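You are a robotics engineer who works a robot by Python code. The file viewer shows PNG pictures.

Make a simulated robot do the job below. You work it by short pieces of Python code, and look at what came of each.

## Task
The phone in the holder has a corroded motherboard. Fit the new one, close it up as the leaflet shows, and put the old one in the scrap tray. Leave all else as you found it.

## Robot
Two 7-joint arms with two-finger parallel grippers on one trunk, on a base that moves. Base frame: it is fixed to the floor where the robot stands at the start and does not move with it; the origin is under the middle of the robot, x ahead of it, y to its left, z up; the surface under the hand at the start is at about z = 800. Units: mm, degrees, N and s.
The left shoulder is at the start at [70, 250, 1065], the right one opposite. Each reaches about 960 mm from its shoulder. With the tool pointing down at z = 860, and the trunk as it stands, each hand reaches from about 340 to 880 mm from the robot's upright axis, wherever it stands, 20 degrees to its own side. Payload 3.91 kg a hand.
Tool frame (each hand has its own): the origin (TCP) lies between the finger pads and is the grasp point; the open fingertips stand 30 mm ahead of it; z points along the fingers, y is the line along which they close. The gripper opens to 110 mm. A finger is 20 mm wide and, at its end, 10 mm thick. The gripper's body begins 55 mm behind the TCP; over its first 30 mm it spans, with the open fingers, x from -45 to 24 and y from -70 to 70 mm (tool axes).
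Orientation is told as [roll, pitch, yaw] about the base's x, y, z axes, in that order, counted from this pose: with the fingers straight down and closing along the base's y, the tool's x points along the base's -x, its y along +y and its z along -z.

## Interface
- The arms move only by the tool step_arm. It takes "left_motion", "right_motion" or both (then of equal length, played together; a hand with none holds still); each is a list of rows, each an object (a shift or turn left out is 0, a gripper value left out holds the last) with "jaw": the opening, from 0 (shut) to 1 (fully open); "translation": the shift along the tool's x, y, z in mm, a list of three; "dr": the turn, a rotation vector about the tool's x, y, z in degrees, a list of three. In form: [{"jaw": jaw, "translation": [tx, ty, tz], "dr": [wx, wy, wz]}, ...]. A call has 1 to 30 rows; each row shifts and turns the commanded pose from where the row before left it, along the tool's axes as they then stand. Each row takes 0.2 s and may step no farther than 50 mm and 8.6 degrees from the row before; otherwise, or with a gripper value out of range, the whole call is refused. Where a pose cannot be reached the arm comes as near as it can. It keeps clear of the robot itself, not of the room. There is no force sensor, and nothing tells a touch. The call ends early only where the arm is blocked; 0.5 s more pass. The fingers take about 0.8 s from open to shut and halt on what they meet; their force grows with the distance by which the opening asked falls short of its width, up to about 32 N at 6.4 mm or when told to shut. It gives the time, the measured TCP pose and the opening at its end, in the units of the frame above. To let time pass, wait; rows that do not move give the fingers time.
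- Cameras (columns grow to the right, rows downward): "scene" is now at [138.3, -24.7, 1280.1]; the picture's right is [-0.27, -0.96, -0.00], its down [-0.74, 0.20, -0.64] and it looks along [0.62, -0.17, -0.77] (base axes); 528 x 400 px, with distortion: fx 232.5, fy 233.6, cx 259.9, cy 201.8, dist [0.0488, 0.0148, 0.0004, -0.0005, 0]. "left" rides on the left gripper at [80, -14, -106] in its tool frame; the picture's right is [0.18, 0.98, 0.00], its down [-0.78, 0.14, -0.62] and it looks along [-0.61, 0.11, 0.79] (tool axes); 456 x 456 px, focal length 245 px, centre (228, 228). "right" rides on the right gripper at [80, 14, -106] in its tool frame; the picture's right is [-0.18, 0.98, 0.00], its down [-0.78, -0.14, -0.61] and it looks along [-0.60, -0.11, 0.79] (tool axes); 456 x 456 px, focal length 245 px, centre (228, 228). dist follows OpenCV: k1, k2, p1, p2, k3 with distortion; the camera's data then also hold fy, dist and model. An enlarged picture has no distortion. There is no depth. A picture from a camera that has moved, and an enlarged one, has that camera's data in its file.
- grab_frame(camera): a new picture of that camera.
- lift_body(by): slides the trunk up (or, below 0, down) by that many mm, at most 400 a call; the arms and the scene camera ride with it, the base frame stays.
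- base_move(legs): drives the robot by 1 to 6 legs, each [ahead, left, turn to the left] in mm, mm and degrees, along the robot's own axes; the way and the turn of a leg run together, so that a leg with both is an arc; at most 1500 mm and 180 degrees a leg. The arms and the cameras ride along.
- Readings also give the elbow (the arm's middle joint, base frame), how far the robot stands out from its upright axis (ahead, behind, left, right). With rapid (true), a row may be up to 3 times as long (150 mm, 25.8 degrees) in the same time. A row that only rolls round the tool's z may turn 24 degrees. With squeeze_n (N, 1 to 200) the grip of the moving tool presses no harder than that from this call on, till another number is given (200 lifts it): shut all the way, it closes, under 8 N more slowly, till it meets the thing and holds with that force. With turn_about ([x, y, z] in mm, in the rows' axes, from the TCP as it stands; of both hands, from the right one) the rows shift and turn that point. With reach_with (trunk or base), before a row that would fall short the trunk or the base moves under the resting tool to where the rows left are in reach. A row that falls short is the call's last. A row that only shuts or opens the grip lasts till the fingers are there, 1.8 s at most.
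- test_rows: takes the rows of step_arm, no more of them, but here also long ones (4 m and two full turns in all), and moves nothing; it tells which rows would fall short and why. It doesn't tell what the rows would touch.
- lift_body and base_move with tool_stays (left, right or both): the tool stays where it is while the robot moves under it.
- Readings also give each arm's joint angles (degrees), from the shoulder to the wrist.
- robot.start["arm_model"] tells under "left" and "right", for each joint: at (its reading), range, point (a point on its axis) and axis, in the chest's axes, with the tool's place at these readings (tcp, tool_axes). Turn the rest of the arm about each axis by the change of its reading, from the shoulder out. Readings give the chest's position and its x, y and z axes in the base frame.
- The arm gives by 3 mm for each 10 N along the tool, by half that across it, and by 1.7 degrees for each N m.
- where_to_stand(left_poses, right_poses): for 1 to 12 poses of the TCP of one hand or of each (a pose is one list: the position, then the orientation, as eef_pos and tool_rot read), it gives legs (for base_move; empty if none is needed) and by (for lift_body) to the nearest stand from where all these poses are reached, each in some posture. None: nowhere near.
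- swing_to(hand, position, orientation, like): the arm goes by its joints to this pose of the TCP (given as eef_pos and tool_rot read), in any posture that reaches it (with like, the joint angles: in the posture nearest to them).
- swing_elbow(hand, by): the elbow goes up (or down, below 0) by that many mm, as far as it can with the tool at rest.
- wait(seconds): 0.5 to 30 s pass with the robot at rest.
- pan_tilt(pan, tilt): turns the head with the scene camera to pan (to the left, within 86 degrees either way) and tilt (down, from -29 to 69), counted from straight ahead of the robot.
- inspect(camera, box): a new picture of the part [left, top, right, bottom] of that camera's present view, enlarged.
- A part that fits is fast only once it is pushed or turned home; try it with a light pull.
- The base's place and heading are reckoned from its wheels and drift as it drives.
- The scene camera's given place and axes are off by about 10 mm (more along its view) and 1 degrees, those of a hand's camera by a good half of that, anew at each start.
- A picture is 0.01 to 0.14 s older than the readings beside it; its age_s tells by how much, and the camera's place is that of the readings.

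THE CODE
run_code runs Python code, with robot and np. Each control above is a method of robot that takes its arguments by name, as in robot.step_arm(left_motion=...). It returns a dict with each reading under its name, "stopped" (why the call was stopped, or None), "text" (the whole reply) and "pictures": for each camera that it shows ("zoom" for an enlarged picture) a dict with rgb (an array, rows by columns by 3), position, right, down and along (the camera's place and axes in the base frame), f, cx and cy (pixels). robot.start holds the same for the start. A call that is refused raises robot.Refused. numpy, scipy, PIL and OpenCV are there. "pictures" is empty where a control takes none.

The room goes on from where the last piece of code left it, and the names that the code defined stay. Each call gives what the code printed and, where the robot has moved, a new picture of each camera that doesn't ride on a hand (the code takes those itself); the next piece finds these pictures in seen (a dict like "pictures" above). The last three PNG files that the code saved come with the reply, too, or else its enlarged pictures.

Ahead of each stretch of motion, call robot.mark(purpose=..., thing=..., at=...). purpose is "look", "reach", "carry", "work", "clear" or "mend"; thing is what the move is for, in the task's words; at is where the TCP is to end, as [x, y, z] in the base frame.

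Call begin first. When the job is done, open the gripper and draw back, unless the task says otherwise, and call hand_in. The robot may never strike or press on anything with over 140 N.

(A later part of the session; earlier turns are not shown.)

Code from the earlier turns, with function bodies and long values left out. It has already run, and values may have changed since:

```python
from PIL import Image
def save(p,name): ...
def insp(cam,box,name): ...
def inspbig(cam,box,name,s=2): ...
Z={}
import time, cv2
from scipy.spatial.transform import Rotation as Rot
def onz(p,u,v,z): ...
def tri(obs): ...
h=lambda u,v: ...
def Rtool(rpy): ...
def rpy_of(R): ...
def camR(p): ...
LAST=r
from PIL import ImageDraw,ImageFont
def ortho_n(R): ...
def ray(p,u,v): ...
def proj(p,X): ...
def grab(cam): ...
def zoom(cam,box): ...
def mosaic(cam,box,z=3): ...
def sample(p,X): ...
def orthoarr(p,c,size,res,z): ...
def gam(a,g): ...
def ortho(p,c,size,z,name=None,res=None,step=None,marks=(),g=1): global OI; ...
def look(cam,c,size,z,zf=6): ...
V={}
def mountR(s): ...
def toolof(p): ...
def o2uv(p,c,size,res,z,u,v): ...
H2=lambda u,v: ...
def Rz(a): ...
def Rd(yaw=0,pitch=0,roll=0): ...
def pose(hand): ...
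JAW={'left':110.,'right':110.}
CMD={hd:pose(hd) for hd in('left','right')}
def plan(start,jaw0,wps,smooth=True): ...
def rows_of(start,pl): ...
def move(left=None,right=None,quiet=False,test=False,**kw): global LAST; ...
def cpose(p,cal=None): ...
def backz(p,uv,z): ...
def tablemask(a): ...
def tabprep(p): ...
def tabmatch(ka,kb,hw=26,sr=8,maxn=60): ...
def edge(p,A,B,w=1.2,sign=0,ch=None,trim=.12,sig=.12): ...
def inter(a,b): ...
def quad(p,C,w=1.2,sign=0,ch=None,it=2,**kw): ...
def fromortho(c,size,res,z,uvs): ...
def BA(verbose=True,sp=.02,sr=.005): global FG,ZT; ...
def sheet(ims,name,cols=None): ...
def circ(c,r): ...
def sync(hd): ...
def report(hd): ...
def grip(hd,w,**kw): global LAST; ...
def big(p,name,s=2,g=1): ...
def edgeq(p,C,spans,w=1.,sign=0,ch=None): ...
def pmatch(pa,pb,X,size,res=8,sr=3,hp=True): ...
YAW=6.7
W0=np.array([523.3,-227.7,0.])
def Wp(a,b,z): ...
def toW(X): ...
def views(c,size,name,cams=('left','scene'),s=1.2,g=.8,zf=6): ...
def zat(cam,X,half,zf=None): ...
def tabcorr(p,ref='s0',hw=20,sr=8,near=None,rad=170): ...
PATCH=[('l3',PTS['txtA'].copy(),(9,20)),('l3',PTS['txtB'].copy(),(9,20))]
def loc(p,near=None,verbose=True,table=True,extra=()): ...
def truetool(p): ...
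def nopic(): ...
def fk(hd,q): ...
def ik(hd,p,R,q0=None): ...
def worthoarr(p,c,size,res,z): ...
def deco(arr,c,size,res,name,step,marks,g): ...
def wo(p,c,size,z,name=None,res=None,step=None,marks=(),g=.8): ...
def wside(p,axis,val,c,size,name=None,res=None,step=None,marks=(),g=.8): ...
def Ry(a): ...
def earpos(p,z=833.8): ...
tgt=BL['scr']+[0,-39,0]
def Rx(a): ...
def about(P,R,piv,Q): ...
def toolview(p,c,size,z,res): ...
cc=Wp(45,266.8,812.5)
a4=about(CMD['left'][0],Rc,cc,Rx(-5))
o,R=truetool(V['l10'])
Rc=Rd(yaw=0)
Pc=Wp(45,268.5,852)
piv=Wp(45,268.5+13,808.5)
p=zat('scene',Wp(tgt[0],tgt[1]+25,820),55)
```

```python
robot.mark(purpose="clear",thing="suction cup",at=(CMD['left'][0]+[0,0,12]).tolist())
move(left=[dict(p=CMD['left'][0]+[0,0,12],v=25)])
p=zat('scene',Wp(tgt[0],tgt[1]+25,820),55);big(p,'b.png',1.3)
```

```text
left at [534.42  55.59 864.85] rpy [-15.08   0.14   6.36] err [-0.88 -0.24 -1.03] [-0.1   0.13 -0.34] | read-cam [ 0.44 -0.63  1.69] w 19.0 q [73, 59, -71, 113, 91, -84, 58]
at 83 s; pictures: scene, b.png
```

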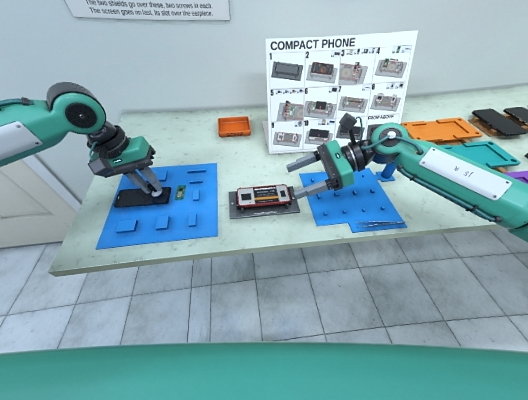

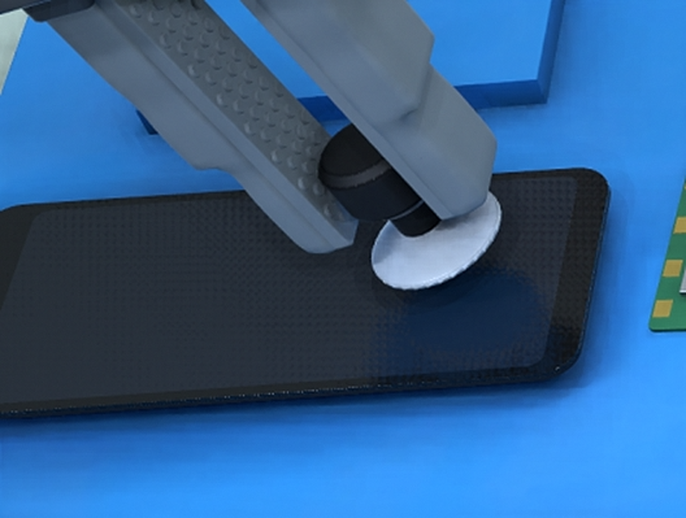

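```python
V['s12']=mosaic('scene',[290,110,440,240],6)
p=zoom('scene',[365,130,425,185]);a=big(p,None,1.2)
sheet([a,big(zat('right',Wp(15.6,-59.8,831),6),None,1.05,1.3),big(zat('right',Wp(-22,-56.6,831),6),None,1.05,1.3)],'a.png')
print(V['s0']['rgb'].shape)
```

```text
(851, 1790, 3)
at 83 s; pictures: a.png
```

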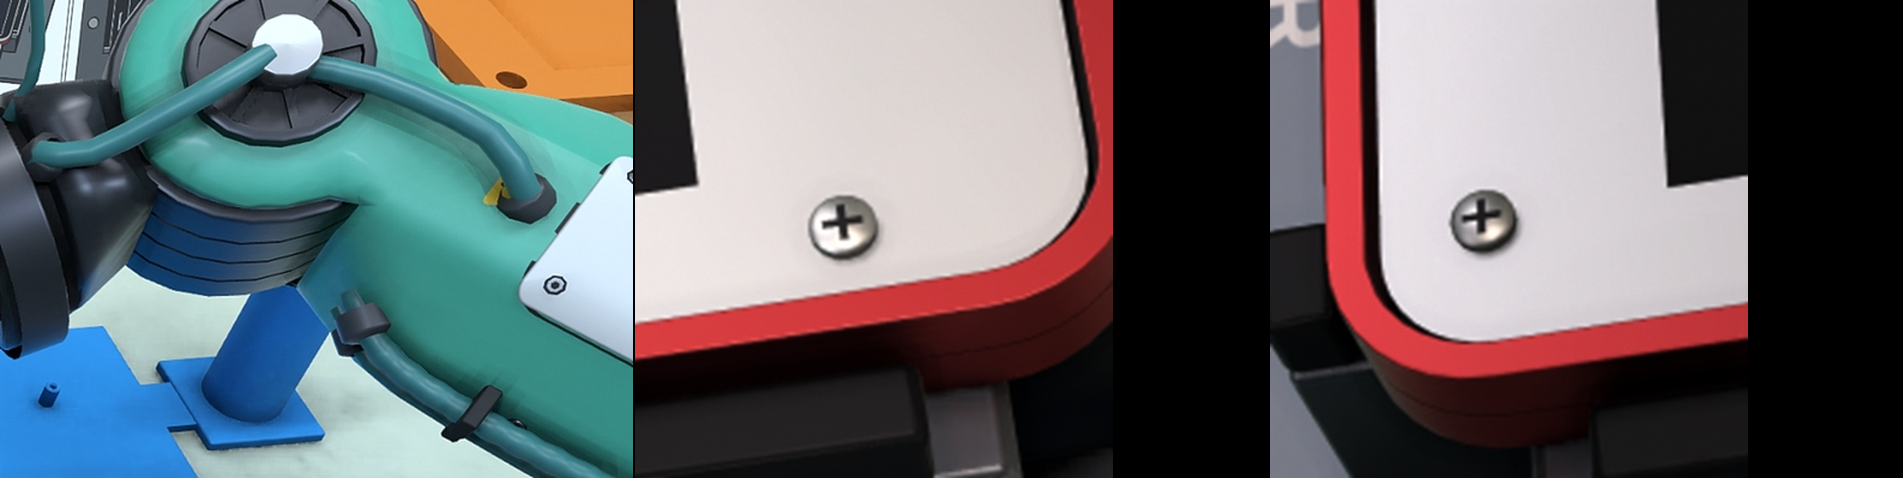

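```python
print(toW([615,-583,0]))
sheet([wo(V['r0'],(132,-290),(60,200),810,res=5),wo(V['s0'],(132,-290),(60,200),810,res=5)],'a.png',1)
sheet([wside(V['s0'],'x',134,(870,-363),(150,60),res=5),wside(V['r0'],'x',134,(870,-363),(150,60),res=5)],'b.png')
```

```text
[  49.62 -363.57    0.  ]
at 83 s; pictures: a.png, b.png
```

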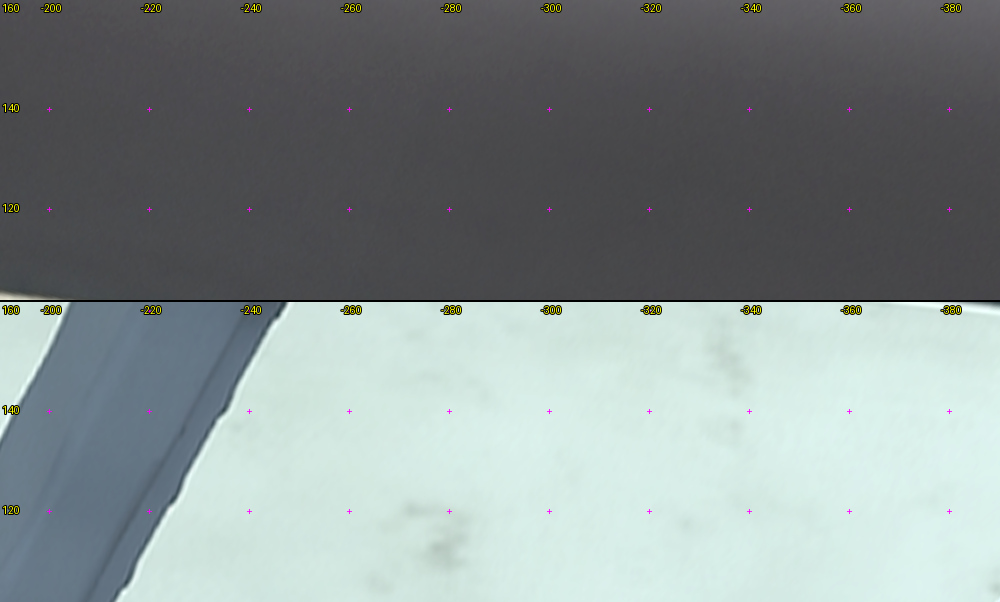

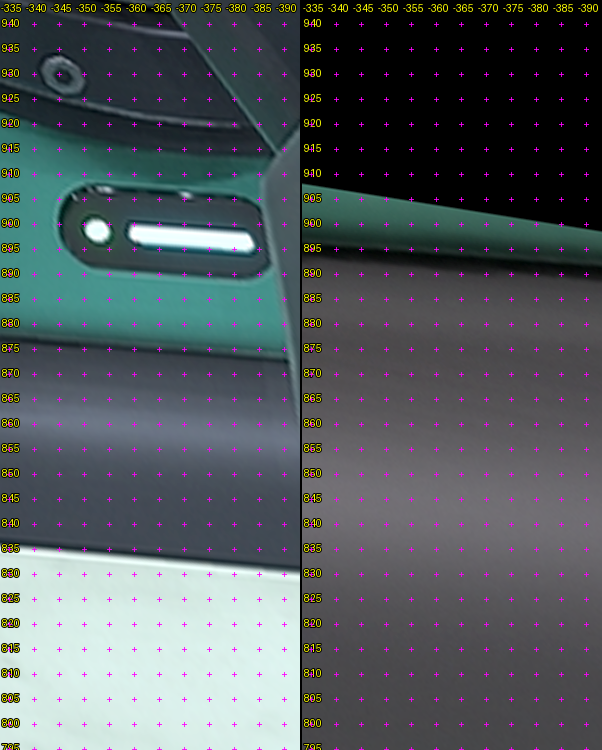

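```python
sheet([wo(V['r0'],(55,-290),(50,200),810,res=5),wo(V['s0'],(55,-290),(50,200),810,res=5)],'a.png',1)
sheet([wside(V['s0'],'x',50,(865,-363),(140,50),res=4,step=10),wside(V['r0'],'x',50,(865,-363),(140,50),res=4,step=10),wside(Z['s_rf'],'x',50,(865,-363),(140,50),res=4,step=10)],'b.png')
```

```text
at 83 s; pictures: a.png, b.png
```

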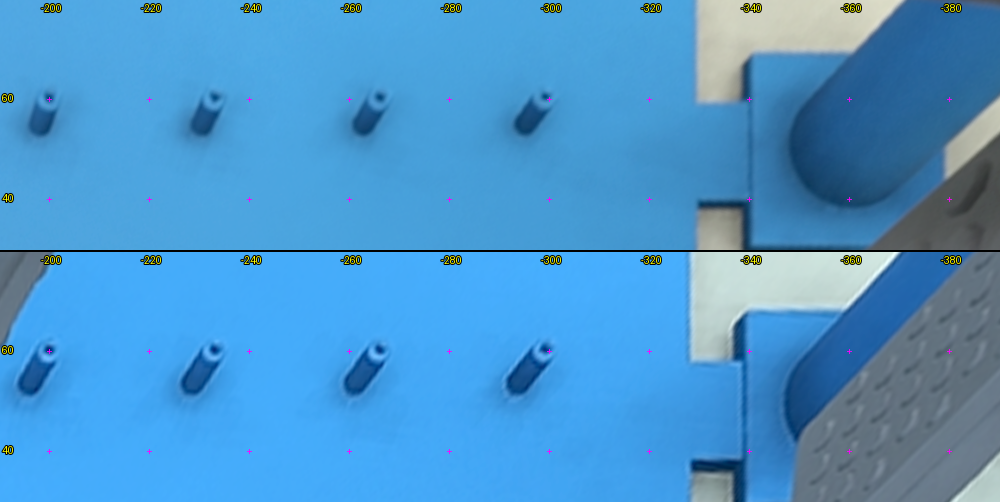

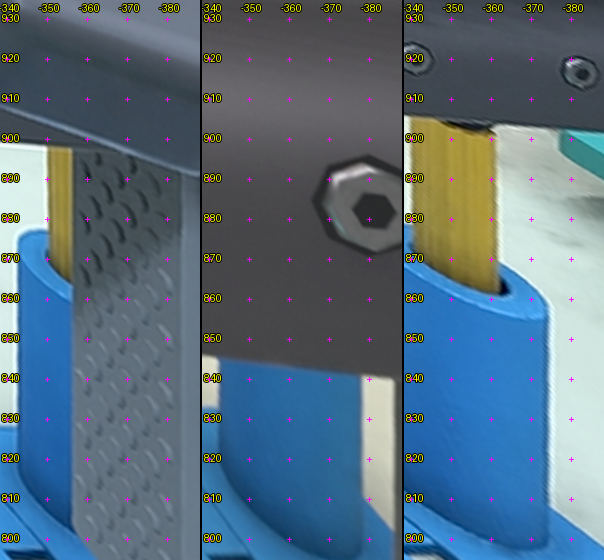

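```python
CMD['right']=truetool(V['r3'])
robot.mark(purpose="reach",thing="screwdriver",at=Wp(55.4,-365,895).tolist())
move(right=[dict(p=Wp(25,-210,960),R=Rd(yaw=-90,roll=25)),dict(p=Wp(50,-310,985),R=Rd(yaw=-90),jaw=50),dict(p=Wp(55.4,-365,975),jaw=40,v=110)],
     left=[dict(p=Wp(35,260,895),R=Rd(yaw=-15)),dict(p=Wp(0,215,895),R=Rd(yaw=-50))])
V['r13']=mosaic('right',[0,0,456,300],4);V['l13']=mosaic('left',[0,0,456,300],4)
for k,hd in(('l13','left'),('r13','right')):
    loc(V[k]);o,R=truetool(V[k]);print(toW(o),toW(CMD[hd][0]),Rot.from_matrix(R@CMD[hd][1].T).as_rotvec(degrees=True))
V['s13']=mosaic('scene',[290,90,440,240],6);loc(V['s13'])
sheet([big(V['r13'],None,.45),big(V['l13'],None,.45)],'a.png')
sheet([wside(V['s13'],'x',55.4,(870,-365),(150,50),res=5,step=10),wside(V['s13'],'y',-365,(870,55),(150,50),res=5,step=10),wo(V['r13'],(55,-365),(40,40),910,res=10)],'b.png')
```

```text
left at [496.76 -15.92 893.95] rpy [ -0.29   0.23 -43.46] err [-1.46 -1.75 -1.05] [-0.05  0.37 -0.16] | read-cam [0.8  0.38 1.4 ] w 19.0 q [81, 47, -76, 118, 88, -99, 28]
right at [ 620.88 -582.76  974.27] rpy [ -0.05  -0.07 -83.28] err [-0.03  0.99 -0.73] [-0.07  0.04  0.02] | read-cam [-1.02 -2.23  1.39] w 39.5 q [91, 55, -77, 90, -89, 104, -62]
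loc left [ 0.34  0.74  1.01 -0.04 -0.02  0.11] sd [0.19 0.13 0.14] n 85 2 rms 0.39
[ -0.07 214.8  895.37] [ -0. 215. 895.] [-0.09  0.35 -0.05]
loc right [-0.25 -1.42  0.88 -0.02  0.02 -0.  ] sd [0.32 0.31 0.17] n 34 0 rms 0.35
[  55.43 -364.98  976.01] [  55.4 -365.   975. ] [-0.09  0.06  0.02]
loc scene [ 0.1   0.47  0.04  0.01 -0.02  0.03] sd [0.31 0.5  0.38] n 73 0 rms 0.31
at 87 s; pictures: scene, a.png, b.png
```

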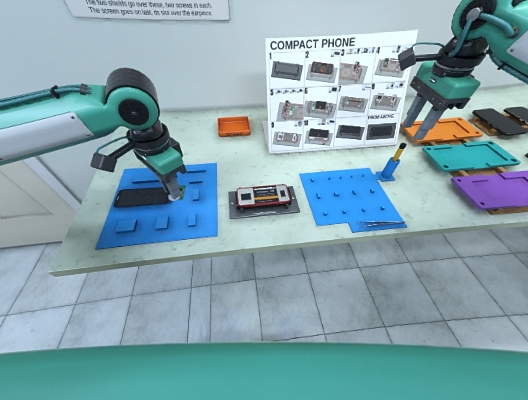

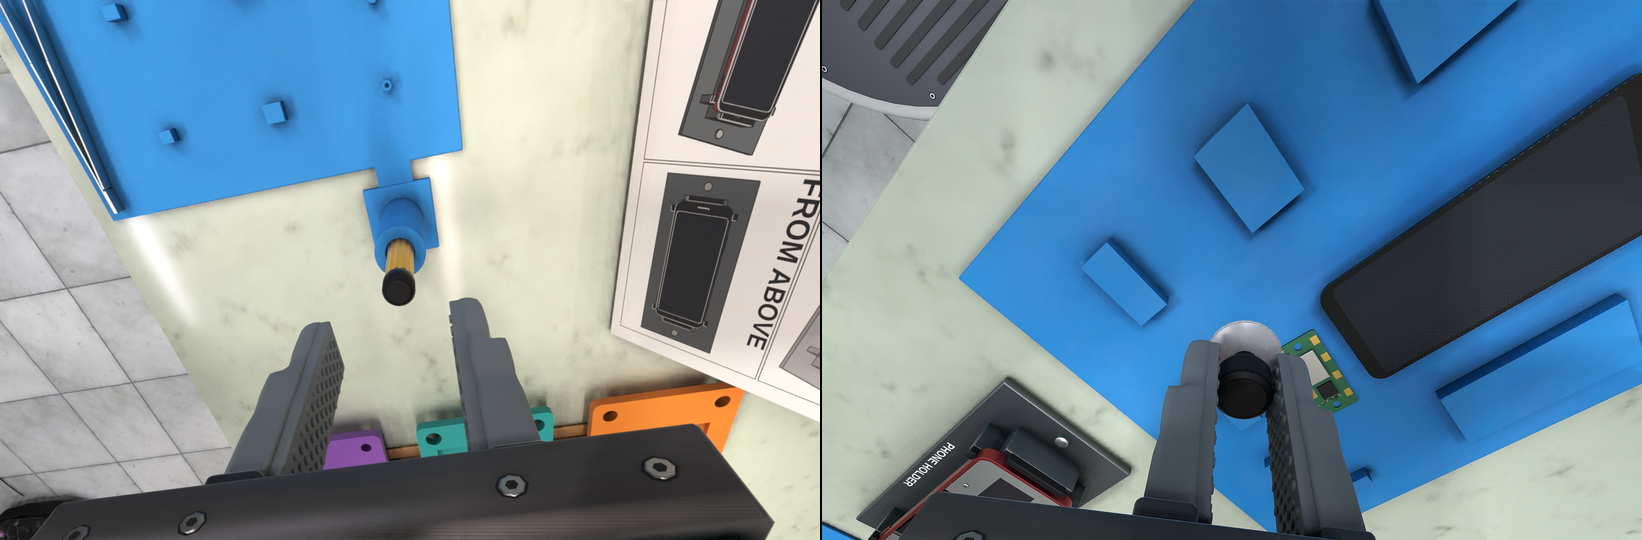

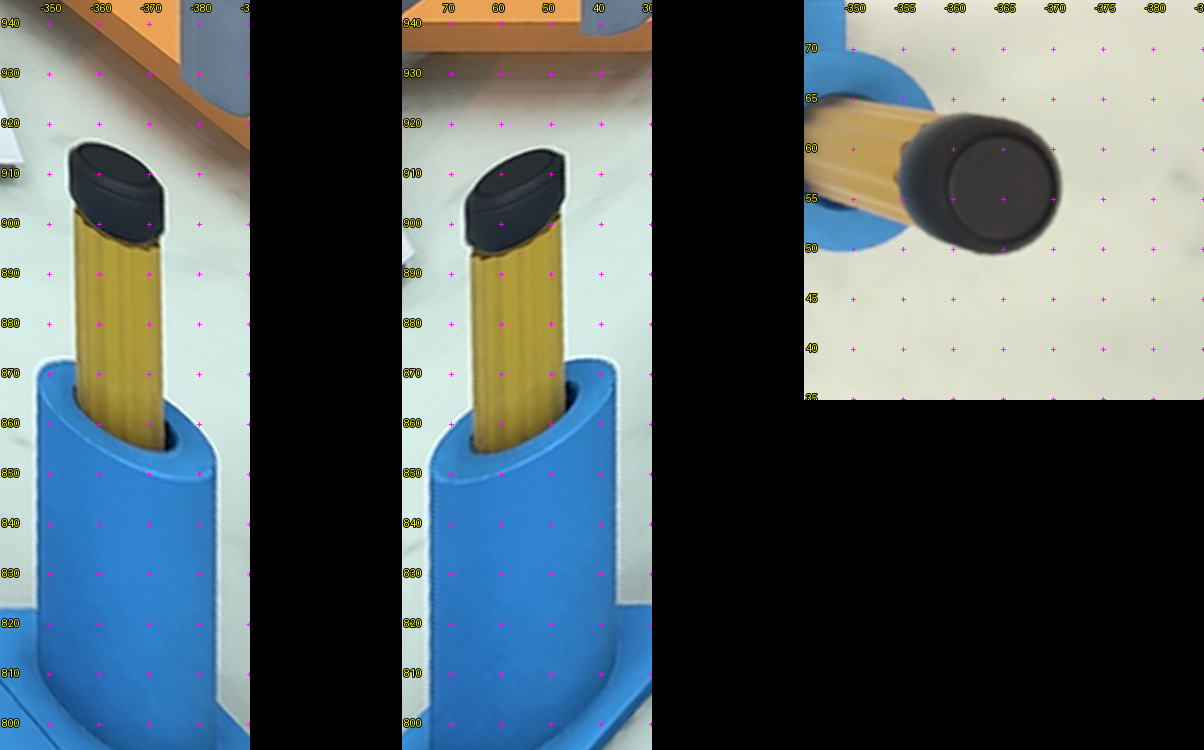

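```python
def wtri(items):
    "items: (pic, W point on the ray)"
    X,r=tri([(p,*proj(p,Wp(*q))) for p,q in items]);return toW(X),r
print(wtri([(V['r13'],(56.2,-364.7,910)),(V['s13'],(55.4,-363.2,911.2))]))
def silh(p,A,B,r,w=1.2,ch=None):
    "centre plane of a cylinder A-B of radius r seen in p: returns two points on the rays through the axis, and the radius"
    A=np.array(A,float);B=np.array(B,float);o,_=cpose(p);out=[];rad=[]
    n=np.cross(B-A,A-o);n/=np.linalg.norm(n);st=.03
    for s0,s1 in((0,.4),(.6,1)):
        s=np.linspace(s0,s1,25);e=[]
        for sg in(1,-1):
            of=np.arange(r-w,r+w,st)*sg
            a=sample(p,A+s[:,None,None]*(B-A)+of[None,:,None]*n).astype(np.float32)
            a=(a.mean(2) if ch is None else a@np.array(ch,np.float32)).mean(0)
            g=np.abs(np.gradient(cv2.GaussianBlur(a[None],(0,0),3)[0]));g[:4]=0;g[-4:]=0;e.append(of[g.argmax()])
        out.append(A+s.mean()*(B-A)+n*(e[0]+e[1])/2);rad.append((e[0]-e[1])/2)
    return out,rad
def axis2(views_,A,B,r,w=1.2,ch=None):
    N=[];O=[]
    for p in views_:
        (a,b),rad=silh(p,A,B,r,w,ch);o,_=cpose(p);n=np.cross(b-a,a-o);n/=np.linalg.norm(n);N.append(n);O.append(n@o);print('rad',np.round(rad,2))
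    t=(np.array(B)-A)/np.linalg.norm(np.array(B)-A)
    return [np.linalg.lstsq(np.array(N+[t]),np.array(O+[t@X]),rcond=None)[0] for X in(A,B)]
a,b=axis2([V['r13'],V['s13']],Wp(55.8,-364.8,872),Wp(56,-364.5,892),6.2,1.,[1,0,-1]);print(toW(a),toW(b))
a,b=axis2([V['r13'],V['s13']],Wp(55.4,-365.2,815),Wp(55.4,-365.2,845),12.5,1.5,[1,1,1]);print(toW(a),toW(b))
sheet([wo(V['r13'],(55,-365),(40,40),861,res=10),wo(V['s13'],(55,-365),(40,40),861,res=10),wo(V['r13'],(55,-365),(50,50),802.5,res=8)],'b.png')
```

```text
(array([  56.34, -364.33,  910.43]), array([0.19, 0.19]))
rad [6.52 6.49]
rad [6.24 6.22]
[  56.14 -364.45  871.99] [  56.27 -364.25  891.99]
rad [13.19 12.38]
rad [12.96 12.96]
[  55.95 -365.54  815.  ] [  54.85 -364.49  845.  ]
at 87 s; pictures: b.png
```

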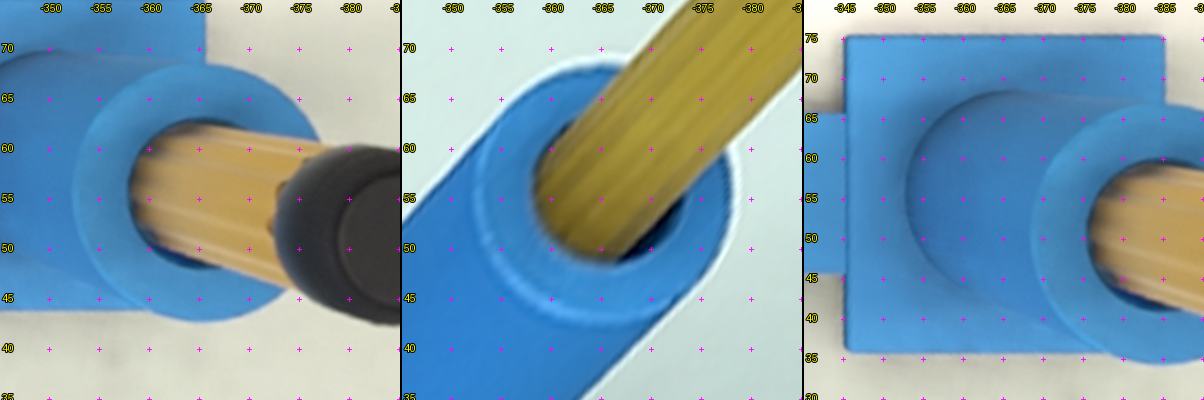

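```python
CMD['right']=truetool(V['r13']);CMD['left']=truetool(V['l13'])
move(right=[dict(p=Wp(56.25,-364.3,945),R=Rd(yaw=-90),v=110),dict(p=Wp(56.25,-364.3,897),jaw=26,v=90)])
V['r14']=mosaic('right',[0,0,456,300],3);loc(V['r14']);o,R=truetool(V['r14']);print(toW(o),rpy_of(R))
sheet([toolview(V['r14'],(0,0),(30,40),-13.4,10),toolview(V['r14'],(0,0),(30,40),36,10)],'a.png')
```

```text
right at [ 621.05 -583.08  895.12] rpy [ -0.13  -0.01 -83.26] err [-0.62 -0.13 -1.88] [-0.03  0.13  0.04] | read-cam [ 1.81  0.69 -0.05] w 26.2 q [83, 56, -78, 92, -94, 96, -62]
loc right [ 0.62  0.04  1.48  0.   -0.02  0.  ] sd [0.26 0.21 0.14] n 30 0 rms 0.28
[  56.67 -363.94  897.43] [ -0.11  -0.01 -83.26]
at 89 s; pictures: scene, a.png
```

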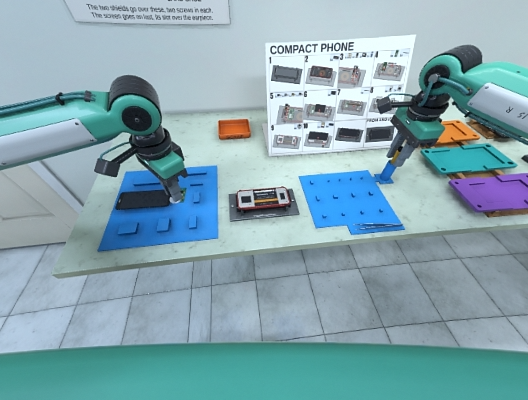

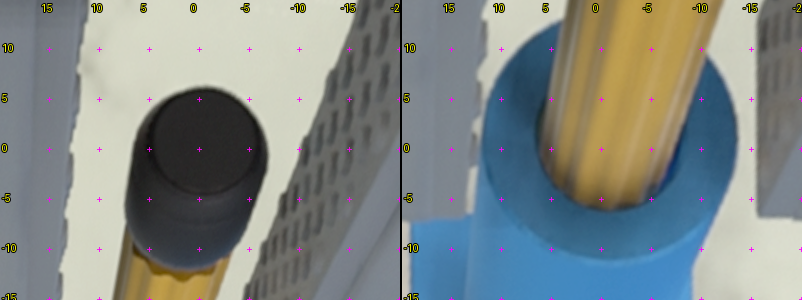

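```python
CMD['right']=truetool(V['r14'])
move(right=[dict(p=Wp(56.15,-364.45,897),R=Rd(yaw=-90),jaw=18,t=.2),dict(jaw=0,t=.4),dict(t=.4)],squeeze_n=200)
robot.mark(purpose="carry",thing="screwdriver",at=Wp(15.6,-59.8,930).tolist())
move(right=[dict(p=Wp(56,-364.6,965),v=100),dict(p=Wp(52,-335,975)),dict(p=Wp(15.6,-59.8,945),R=Rd(yaw=-180))])
V['r15']=mosaic('right',[0,0,456,300],4);loc(V['r15']);o,R=truetool(V['r15']);print(toW(o),rpy_of(R),LAST['text'])
V['s15']=mosaic('scene',[170,100,370,250],6);loc(V['s15'])
sheet([big(zat('right',o+R@[0,0,88],14),None,1.1),big(zat('scene',o+R@[0,0,70],35),None,1.2)],'a.png')
```

```text
right at [ 620.32 -583.78  896.08] rpy [ -0.04  -0.08 -83.26] err [-1.27 -0.67 -0.92] [-0.08  0.03  0.04] | read-cam [0.43 0.28 0.18] w 12.6 q [83, 56, -78, 92, -94, 96, -62]
right at [ 544.62 -283.67  943.57] rpy [  -0.06    0.01 -173.29] err [-1.15  1.6  -1.43] [0.06 0.   0.01] | read-cam [ 0.74 -1.23  0.29] w 12.6 q [89, 29, -78, 104, -89, 101, 68]
loc right [ 0.41 -0.86  0.01  0.01 -0.03  0.05] sd [0.3  0.27 0.27] n 34 0 rms 0.39
[ 15.39 -58.58 944.38] [  -0.06    0.03 -173.24] time_s: 94.6
left_eef_pos: [498.1, -13.7, 895.3]
left_tool_rot: [-0.1, -0.2, -43.4]
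left_width: 19.0
left_joint angles: [81.4, 46.8, -76.9, 118.6, 87.9, -98.6, 27.7]
left_elbow: [356.0, 321.2, 1034.0]
right_eef_pos: [545.7, -284.4, 944.7]
right_tool_rot: [0.0, 0.0, -173.2]
right_width: 12.6
right_joint angles: [88.6, 29.1, -78.3, 104.2, -88.7, 100.8, 68.1]
right_elbow: [427.4, -631.8, 1067.0]
right joints allow a turn about the tool's z of: [100.0, -240.0]
trunk travel left (down, up): [-504.0, 436.0]
robot x, y, heading: [0.7, -202.3, -0.2]
stands out: [654.0, 290.0, 604.0, 499.0]
chest position: [3.6, -201.7, 1069.1]
chest axes: [[1.0, -0.0029, -0.0041], [0.0029, 1.0, -0.0004], [0.0041, 0.0003, 1.0]]
head pan, tilt: [-0.1, 49.9]
loc scene [ 0.36  0.54  0.17  0.   -0.    0.02] sd [0.07 0.1  0.18] n 292 2 rms 0.39
at 95 s; pictures: scene, a.png
```

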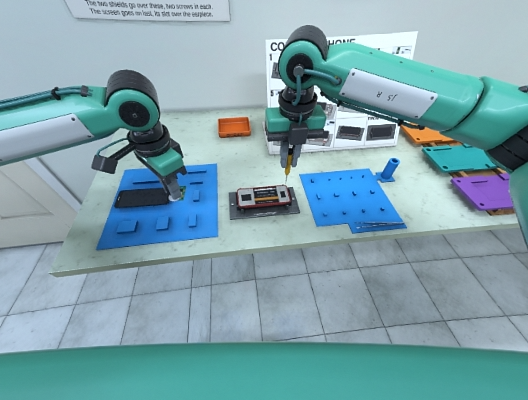

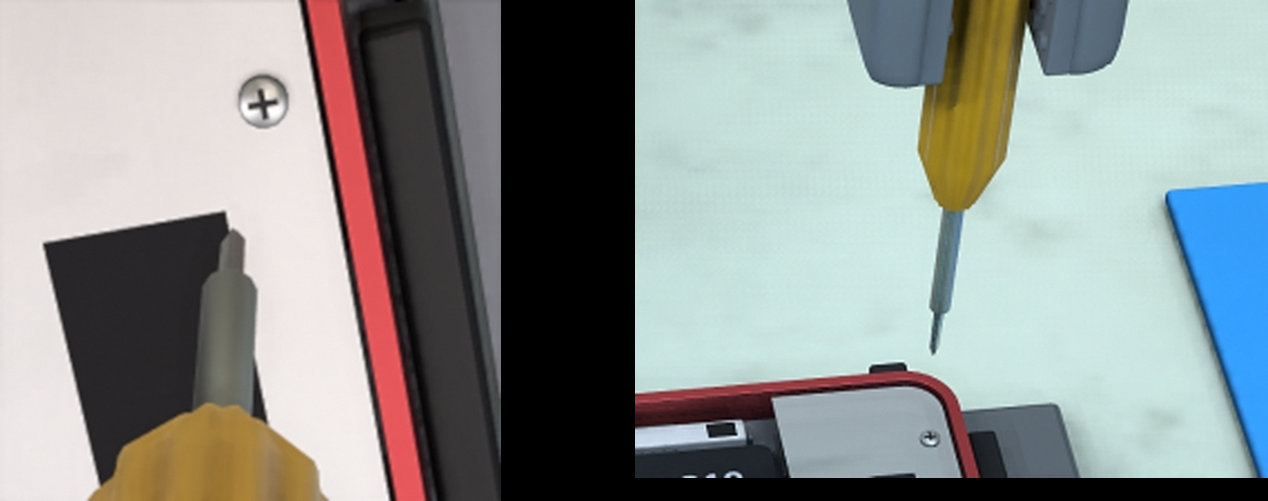

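```python
def zat(cam,X,half,ref=None):
    gp=ref if ref is not None else grab(cam)
    g0=grab(cam) if ref is not None else gp
    if ref is not None and 'delta' in ref: g0['delta']=ref['delta']
    uv=proj(g0,X);o,R=cpose(g0);hp=half*g0['f']/((np.asarray(X)-o)@R[:,2])
    W,H=(528,400) if cam=='scene' else (456,456)
    hp=max(hp,12);hx=hp*W/H
    u=np.clip(uv[0],hx,W-hx);v=np.clip(uv[1],hp,H-hp)
    p=zoom(cam,[u-hx,v-hp,u+hx,v+hp])
    if 'delta' in g0: p['delta']=g0['delta']
    return p
def facing(p,X,half,res=None,g=.8,marks=()):
    """crop on the plane through X facing the camera, z up; returns image and a picker"""
    res=res or 150/half
    o,_=cpose(p);X=np.array(X,float);d=X-o;d/=np.linalg.norm(d);ri=np.cross(d,[0,0,1.]);ri/=np.linalg.norm(ri);dn=np.cross(d,ri)
    n=int(2*half*res);t=(np.arange(n)+.5)/res-half
    a=sample(p,X+t[None,:,None]*ri+t[:,None,None]*dn)
    im=Image.fromarray(gam(a,g));dr=ImageDraw.Draw(im)
    for k in range(-int(half),int(half)+1):
        q=(k+half)*res-.5;L=8 if k==0 else 4
        dr.line([q,0,q,L],fill=(255,0,255));dr.line([0,q,L,q],fill=(255,0,255));dr.line([q,n-1-L,q,n-1],fill=(255,0,255));dr.line([n-1-L,q,n-1,q],fill=(255,0,255))
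    for m in marks:
        m=np.array(m,float);Y=o+(m-o)*((X-o)@d)/((m-o)@d)-X;u=(Y@ri+half)*res-.5;v=(Y@dn+half)*res-.5
        dr.line([u-4,v,u+4,v],fill=(255,0,0));dr.line([u,v-4,u,v+4],fill=(255,0,0))
    return im,(lambda u,v:(p,*proj(p,X+((u+.5)/res-half)*ri+((v+.5)/res-half)*dn)))
o,R=truetool(V['r15'])
pr=zat('right',o+R@[0,0,80],22,V['r15']);ps=zat('scene',o+R@[0,0,80],50,V['s15'])
a,b=axis2([pr,ps],o+R@[0,0,68],o+R@[0,0,78],1.5,1.2) if False else (0,0)
SC={'A':(15.6,-59.8),'B':(-22,-56.6),'C':(21.4,37.1),'D':(-21.7,37.1)}
ims=[];PK={}
for k,p in(('r',pr),('s',ps)):
    im,PK[k]=facing(p,o+R@[0,0,90],6,marks=[o+R@[0,0,90],o+R@[0,0,84]]);ims.append(im)
V['r15z']=look('right',W0,(80,150),830);V['r15z']['delta']=V['r15']['delta']
for k in('r3z','r15z','s15'):
    for n in SC: ims.append(wo(V[k],SC[n],(6,6),832,res=50,g=1.2))
sheet(ims[:2],'a.png');sheet(ims[2:],'b.png',4)
```

```text
at 95 s; pictures: a.png, b.png
```

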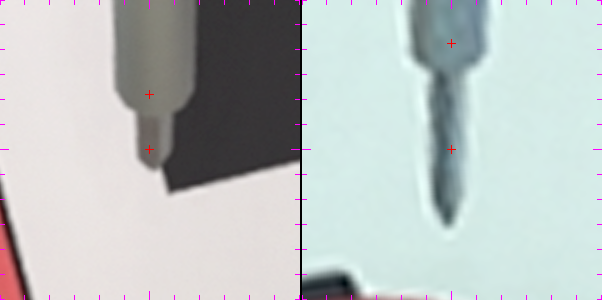

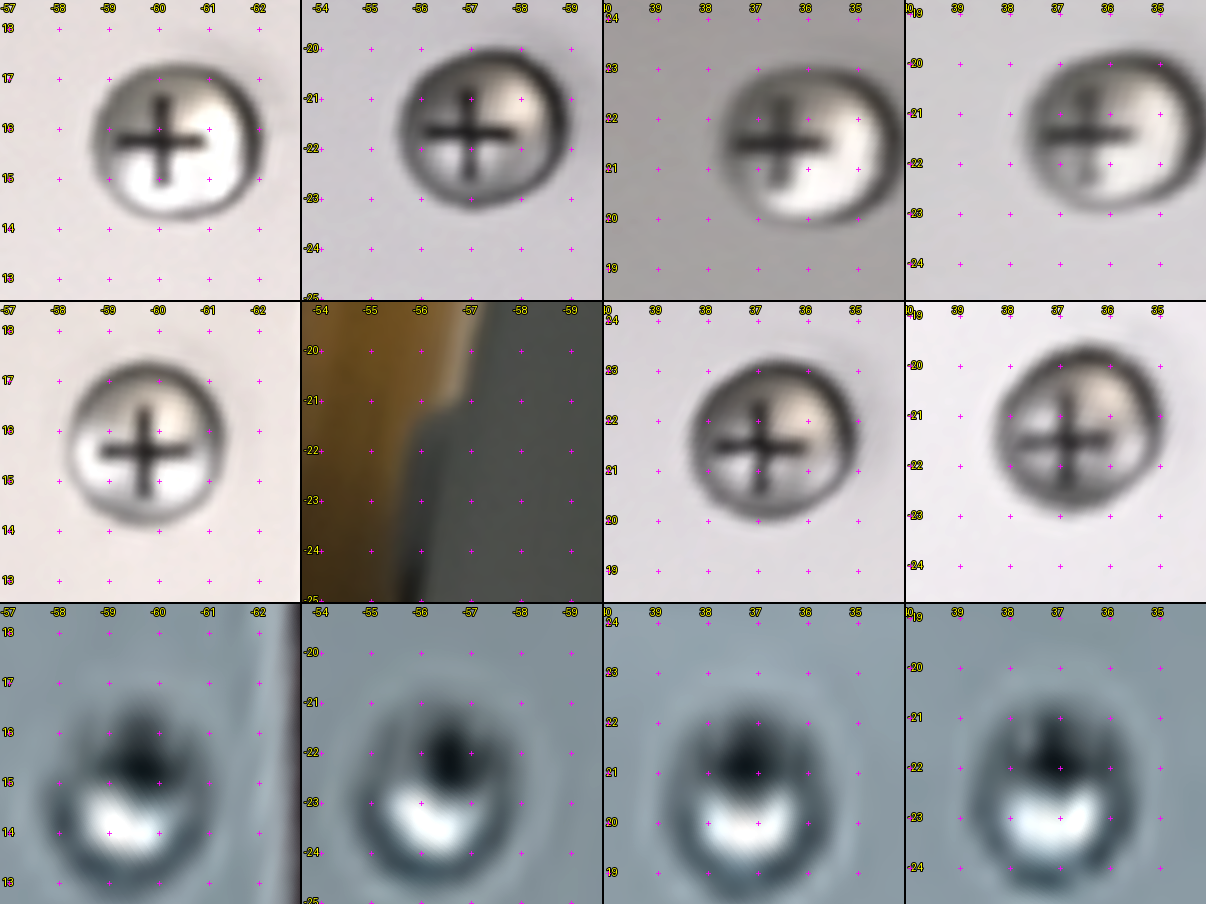

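```python
D_={'A':[('r3z',15.74,-60.07),('r15z',15.58,-59.72),('s15',15.3,-59.65)],'B':[('r3z',-21.67,-56.96),('s15',-22.2,-56.57)],
'C':[('r3z',21.5,36.55),('r15z',21.48,36.93),('s15',21.1,37.2)],'D':[('r3z',-21.42,36.45),('r15z',-21.5,36.85),('s15',-21.95,37.15)]}
SCR={}
for n,v in D_.items():
    SCR[n],r_=wtri([(V[k],(a,b,832)) for k,a,b in v]);print(n,SCR[n],r_)
X,r_=tri([PK['r'](154,165),PK['s'](145,224)]);o,R=truetool(V['r15']);TIP=R.T@(X-o);print('tip',toW(X),r_,TIP)
def ptri(ref,others,c,size,z):
    X=Wp(*c,z);ob=[(V[ref],*proj(V[ref],X))]
    for k in others:
        Y,cc=pmatch(V[ref],V[k],X,size)
        if cc>.85: ob.append((V[k],*proj(V[k],Y)))
    X2,r_=tri(ob);print(c,toW(X2),r_);return onz(V[ref],*proj(V[ref],X),X2[2])
LP={}
for n,c,sz,z in(('volt',(11,8),(8,16),828.5),('c19',(11,-24),(8,14),828.5),('mah',(0,5),(10,16),828.5),('rec',(-20.5,6),(6,16),828.5),('pad1a',(8.5,56.5),(8,8),831.3),('pad1b',(-13,32),(8,8),831.3),('pad1c',(8.5,32),(8,8),831.3),('pad1d',(-13,56.5),(8,8),831.3),('pad2',(8.5,-44.5),(8,8),831.3)):
    LP[n]=('r15z',ptri('r15z',['r3z','s15','s8'],c,sz,z),sz)
nopic()
```

```text
A [ 15.61 -59.76 831.66] [0.15 0.15 0.01]
B [-21.8  -56.68 831.53] [0.02 0.02]
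C [ 21.44  37.14 831.58] [0.08 0.09 0.05]
D [-21.61  37.08 831.55] [0.09 0.1  0.05]
tip [ 14.83 -58.12 850.84] [0.01 0.01] [-0.62 -0.36 93.54]
(11, 8) [ 11.44   7.57 829.46] [0.11 0.11 0.02 0.02]
(11, -24) [ 11.47 -24.29 829.47] [0.13 0.13 0.02 0.02]
(0, 5) [  0.49   4.58 829.46] [0.11 0.11 0.01 0.02]
(-20.5, 6) [-19.93   5.58 829.45] [0.11 0.11 0.01 0.04]
(8.5, 56.5) [  8.4   56.78 830.77] [0.08 0.09 0.03 0.02]
(-13, 32) [-13.18  32.18 830.76] [0.09 0.08 0.01 0.07]
(8.5, 32) [  8.41  32.17 830.8 ] [0.11 0.1  0.01 0.04]
(-13, 56.5) [-13.19  56.8  830.74] [0.07 0.08 0.01 0.04]
(8.5, -44.5) [  8.47 -44.45 830.8 ] [0.14 0.15 0.02 0.04]
at 95 s; pictures: z.png
```

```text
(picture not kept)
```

```python
PATCH+=list(LP.values())
CMD['right']=truetool(V['r15'])
def drv(xy,z,yaw):
    R=Rd(yaw=yaw);return dict(p=Wp(xy[0],xy[1],z)-R@TIP,R=R)
robot.mark(purpose="reach",thing="screw of the lower shield",at=drv(SCR['A'],831.6,-270)['p'].tolist())
move(right=[dict(**drv(SCR['A'],842,-225),w=40),dict(**drv(SCR['A'],833.3,-270),w=40)])
def tipcheck(T,name='a.png',half=5,tip=None,cams=('right','scene'),show=True):
    "two views of the tip over target T (W coords)"
    ims=[];out={}
    for cam in cams:
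        p=zat(cam,Wp(*T),13 if cam!='scene' else 35)
        im,out[cam]=facing(p,Wp(*T),half,res=200/half,g=.9);ims.append(im)
    sheet(ims,name);return out
PK=tipcheck(SCR['A'])
```

```text
right at [ 543.22 -286.64  925.99] rpy [-0.12  0.29 97.02] err [-2.27 -0.76 -0.85] [-0.27 -0.15  0.32] | read-cam [ 1.14 -1.05 -0.72] w 12.6 q [87, 30, -79, 105, -91, 100, 158]
at 98 s; pictures: scene, a.png
```

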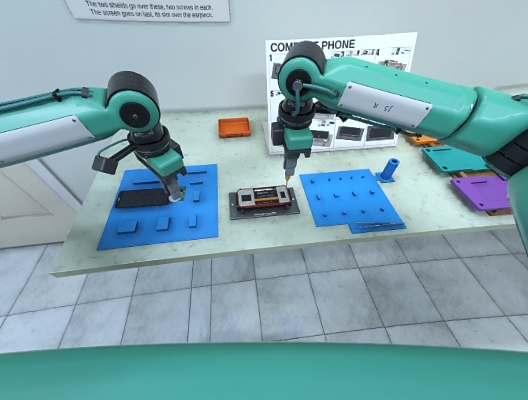

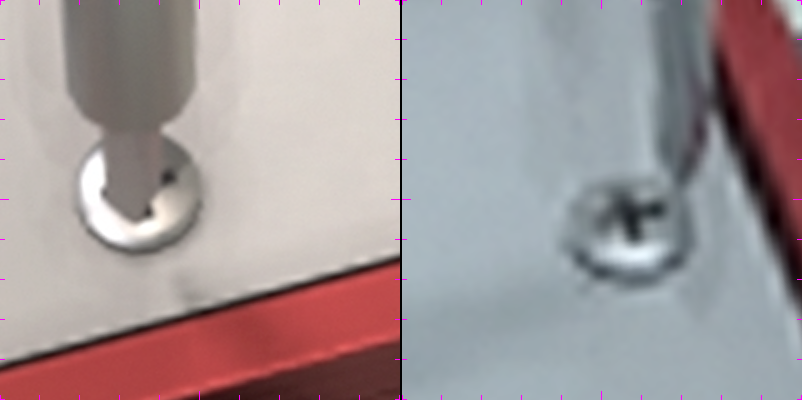

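```python
def rel(PK,tip,tgt):
    A,ra=tri([PK[k](*v) for k,v in tip.items()]);B,rb=tri([PK[k](*v) for k,v in tgt.items()])
    d=toW(A)-toW(B);print('tip-target',d,ra,rb);return d
d=rel(PK,{'right':(136,217),'scene':(276,190)},{'right':(137,184),'scene':(228,216)})
p=mosaic('right',[0,0,456,300],3);loc(p);o,R=truetool(p);print(toW(o),toW(CMD['right'][0]),toW(o+R@TIP),rpy_of(R))
big(p,'a.png',.6)
```

```text
tip-target [-0.34 -1.16  0.92] [0.29 0.29] [0.31 0.31]
loc right [ 1.42 -0.18 -0.12 -0.09 -0.02  0.04] sd [0.12 0.16 0.1 ] n 143 5 rms 0.58
[ 14.65 -60.92 926.58] [ 15.25 -60.37 926.84] [ 15.23 -60.92 833.04] [-0.13  0.38 97.07]
at 98 s; pictures: a.png
```

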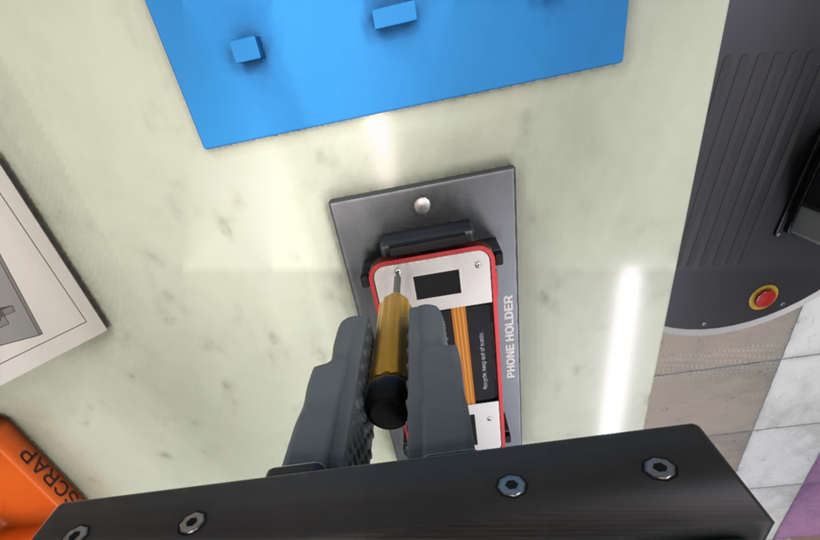

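```python
MV={}
def meas(hd,sync_=True,z=3,box=[0,0,456,300],verbose=True):
    p=mosaic(hd,box,z);loc(p,verbose=False);o,R=truetool(p);MV[hd]=p;c=CMD[hd]
    if verbose: print('meas',hd,toW(o),'err',toW(o)-toW(c[0]),Rot.from_matrix(R@c[1].T).as_rotvec(degrees=True)@Rz(YAW))
    if sync_: CMD[hd]=(o,R)
    return o,R
CMD['right']=(o,R)
move(right=[dict(**drv(SCR['A'],832.3,-270),t=.4)],quiet=True)
o,R=meas('right',False);print(toW(o+R@TIP)-SCR['A'])
PK=tipcheck(SCR['A'])
```

```text
meas right [ 14.76 -60.21 926.74] err [-0.49  0.17  0.9 ] [ 0.07 -0.17 -0.1 ]
[-0.21  0.28  1.55]
at 98 s; pictures: scene, a.png
```

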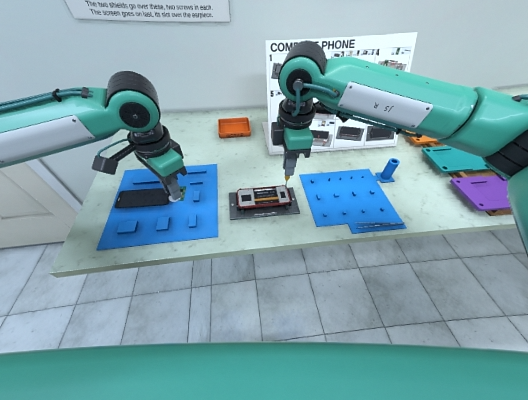

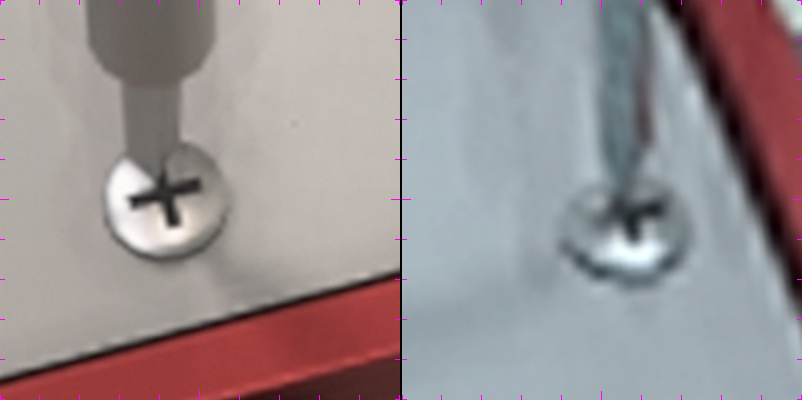

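```python
robot.mark(purpose="work",thing="screw of the lower shield",at=drv(SCR['A'],830,-270)['p'].tolist())
xy=SCR['A'][:2]+[.1,-.2]
move(right=[dict(**drv(xy,829.0,-270),t=.6)],quiet=True)
o,R=meas('right',False);print(toW(o+R@TIP)-SCR['A'])
PK=tipcheck(SCR['A'])
```

```text
meas right [ 15.49 -59.66 925.16] err [0.14 0.91 2.62] [ 0.26  0.09 -0.1 ]
[ 0.1   1.14 -0.03]
at 99 s; pictures: scene, a.png
```

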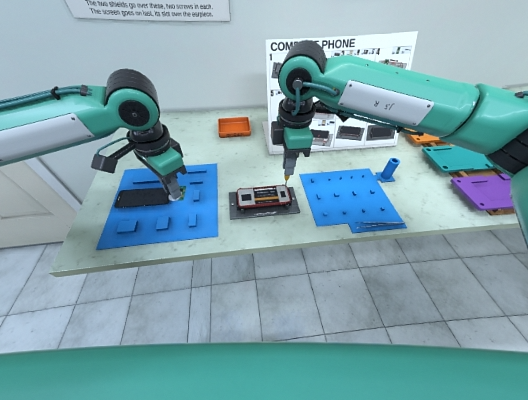

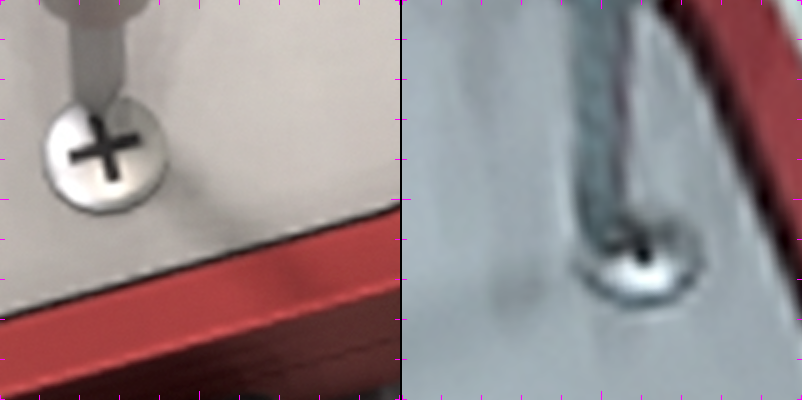

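```python
robot.mark(purpose="mend",thing="screwdriver tip on the screw",at=drv(SCR['A'],832.5,-270)['p'].tolist())
def wait(t):
    global LAST
    LAST=robot.wait(seconds=t)
xy=SCR['A'][:2]+[0,-1.2]
move(right=[dict(**drv(SCR['A'][:2]+[.1,-.2],832.0,-270),t=.4),dict(**drv(xy,832.5,-270),t=.2)],quiet=True)
o,R=meas('right',False);print(LAST['time_s'],toW(o+R@TIP)-SCR['A'])
wait(1)
o,R=meas('right',False);print(LAST['time_s'],toW(o+R@TIP)-SCR['A'])
wait(1)
o,R=meas('right',False);print(LAST['time_s'],toW(o+R@TIP)-SCR['A'])
nopic()
```

```text
meas right [ 15.33 -61.36 926.44] err [0.08 0.21 0.4 ] [ 0.23  0.29 -0.09]
100.6 [-0.39 -0.61  1.24]
meas right [ 15.33 -61.32 926.4 ] err [0.08 0.25 0.36] [ 0.23  0.29 -0.08]
101.6 [-0.4  -0.58  1.21]
meas right [ 15.31 -61.26 926.4 ] err [0.06 0.31 0.36] [ 0.22  0.29 -0.08]
102.6 [-0.41 -0.53  1.2 ]
at 103 s; pictures: scene, z.png
```

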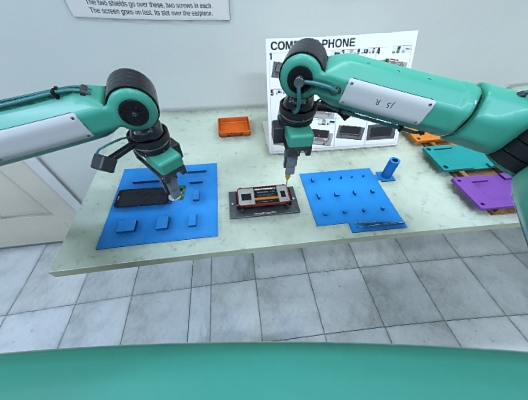

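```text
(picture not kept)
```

```python
robot.mark(purpose="work",thing="screw of the lower shield",at=drv(SCR['A'],830,-270)['p'].tolist())
xy=SCR['A'][:2]+[.1,-1.15]
move(right=[dict(**drv(xy,829.0,-270),t=.6)],quiet=True)
o,R=meas('right',False);print(toW(o+R@TIP)-SCR['A'])
PK=tipcheck(SCR['A'])
```

```text
meas right [ 15.26 -61.67 925.29] err [-0.09 -0.14  2.75] [ 0.13  0.25 -0.09]
[-0.4  -1.08  0.09]
at 103 s; pictures: scene, a.png
```

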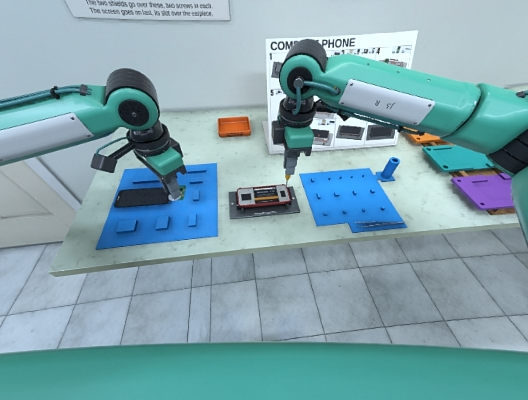

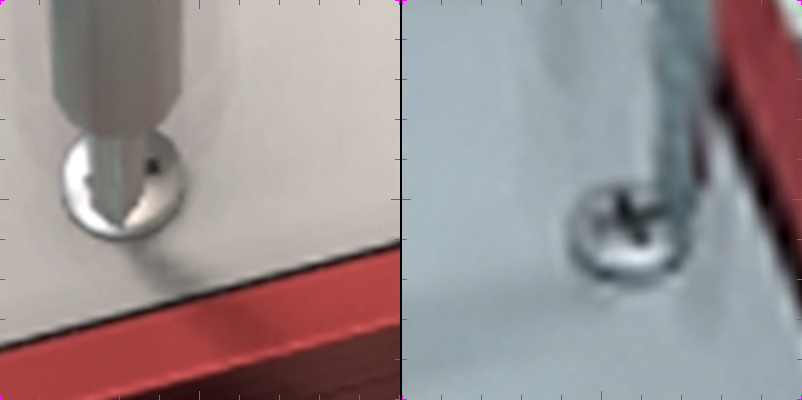

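```python
move(right=[dict(**drv(xy,831.3,-270),t=.2),dict(**drv(SCR['A'][:2]+[.35,-.5],831.3,-270),t=.2)],quiet=True)
xy=SCR['A'][:2]+[.35,-.5]
o,R=meas('right',False);print(toW(o+R@TIP)-SCR['A'])
PK=tipcheck(SCR['A'])
```

```text
meas right [ 15.32 -61.55 925.33] err [-0.27 -0.68  0.48] [ 0.13  0.29 -0.09]
[-0.4  -0.97  0.13]
at 104 s; pictures: scene, a.png
```

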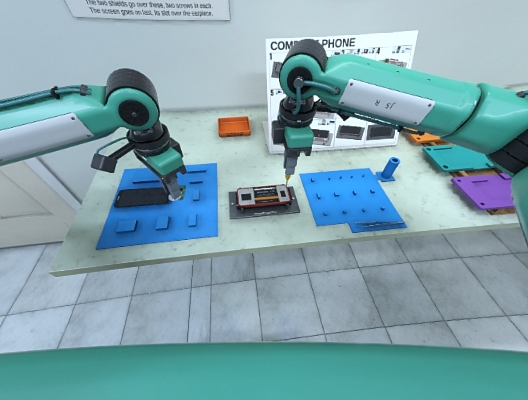

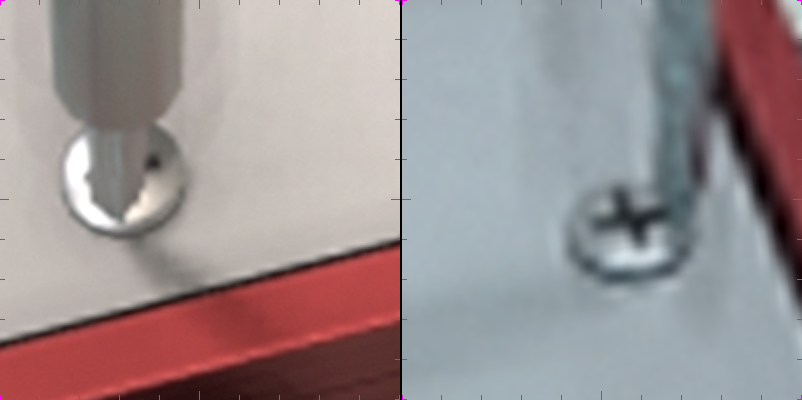

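```python
def spin(deg,pre=(),post=(),dz=0,step=24,hd='right'):
    """turn about the driver's tip; deg>0 = anticlockwise seen from above. pre/post: lists of tool-z shifts"""
    global LAST
    n=int(np.ceil(abs(deg)/step-1e-9));rows=[];j=JAW[hd]/110
    def lin(v): return {'jaw':j,'translation':[0,0,float(v)] if np.isscalar(v) else [float(a) for a in v],'dr':[0,0,0]}
    rows+=[lin(v) for v in pre]
    rows+=[{'jaw':j,'translation':[0,0,dz/n],'dr':[0,0,-deg/n]} for _ in range(n)]
    rows+=[lin(v) for v in post]
    LAST=robot.step_arm(**{hd+'_motion':rows},turn_about=[float(a) for a in TIP])
    P,R=CMD[hd];T=P+R@TIP
    for r_ in rows:
        T=T+R@r_['translation'];R=R@Rot.from_rotvec(r_['dr'],degrees=True).as_matrix()
    CMD[hd]=(T-R@TIP,R)
    if LAST['stopped']: print('STOPPED',LAST['text']);raise RuntimeError
    print('t',LAST['time_s'],'q7',LAST[hd+'_joint angles'][6])
spin(45,pre=[1.6])
o,R=meas('right',False);print(toW(o+R@TIP)-SCR['A'])
PK=tipcheck(SCR['A'])
```

```text
t 104.9 q7 112.9
meas right [ 15.96 -60.38 924.65] err [-0.18  0.57  1.41] [ 0.08  0.07 -0.12]
[ 0.06  0.2  -0.54]
at 105 s; pictures: scene, a.png
```

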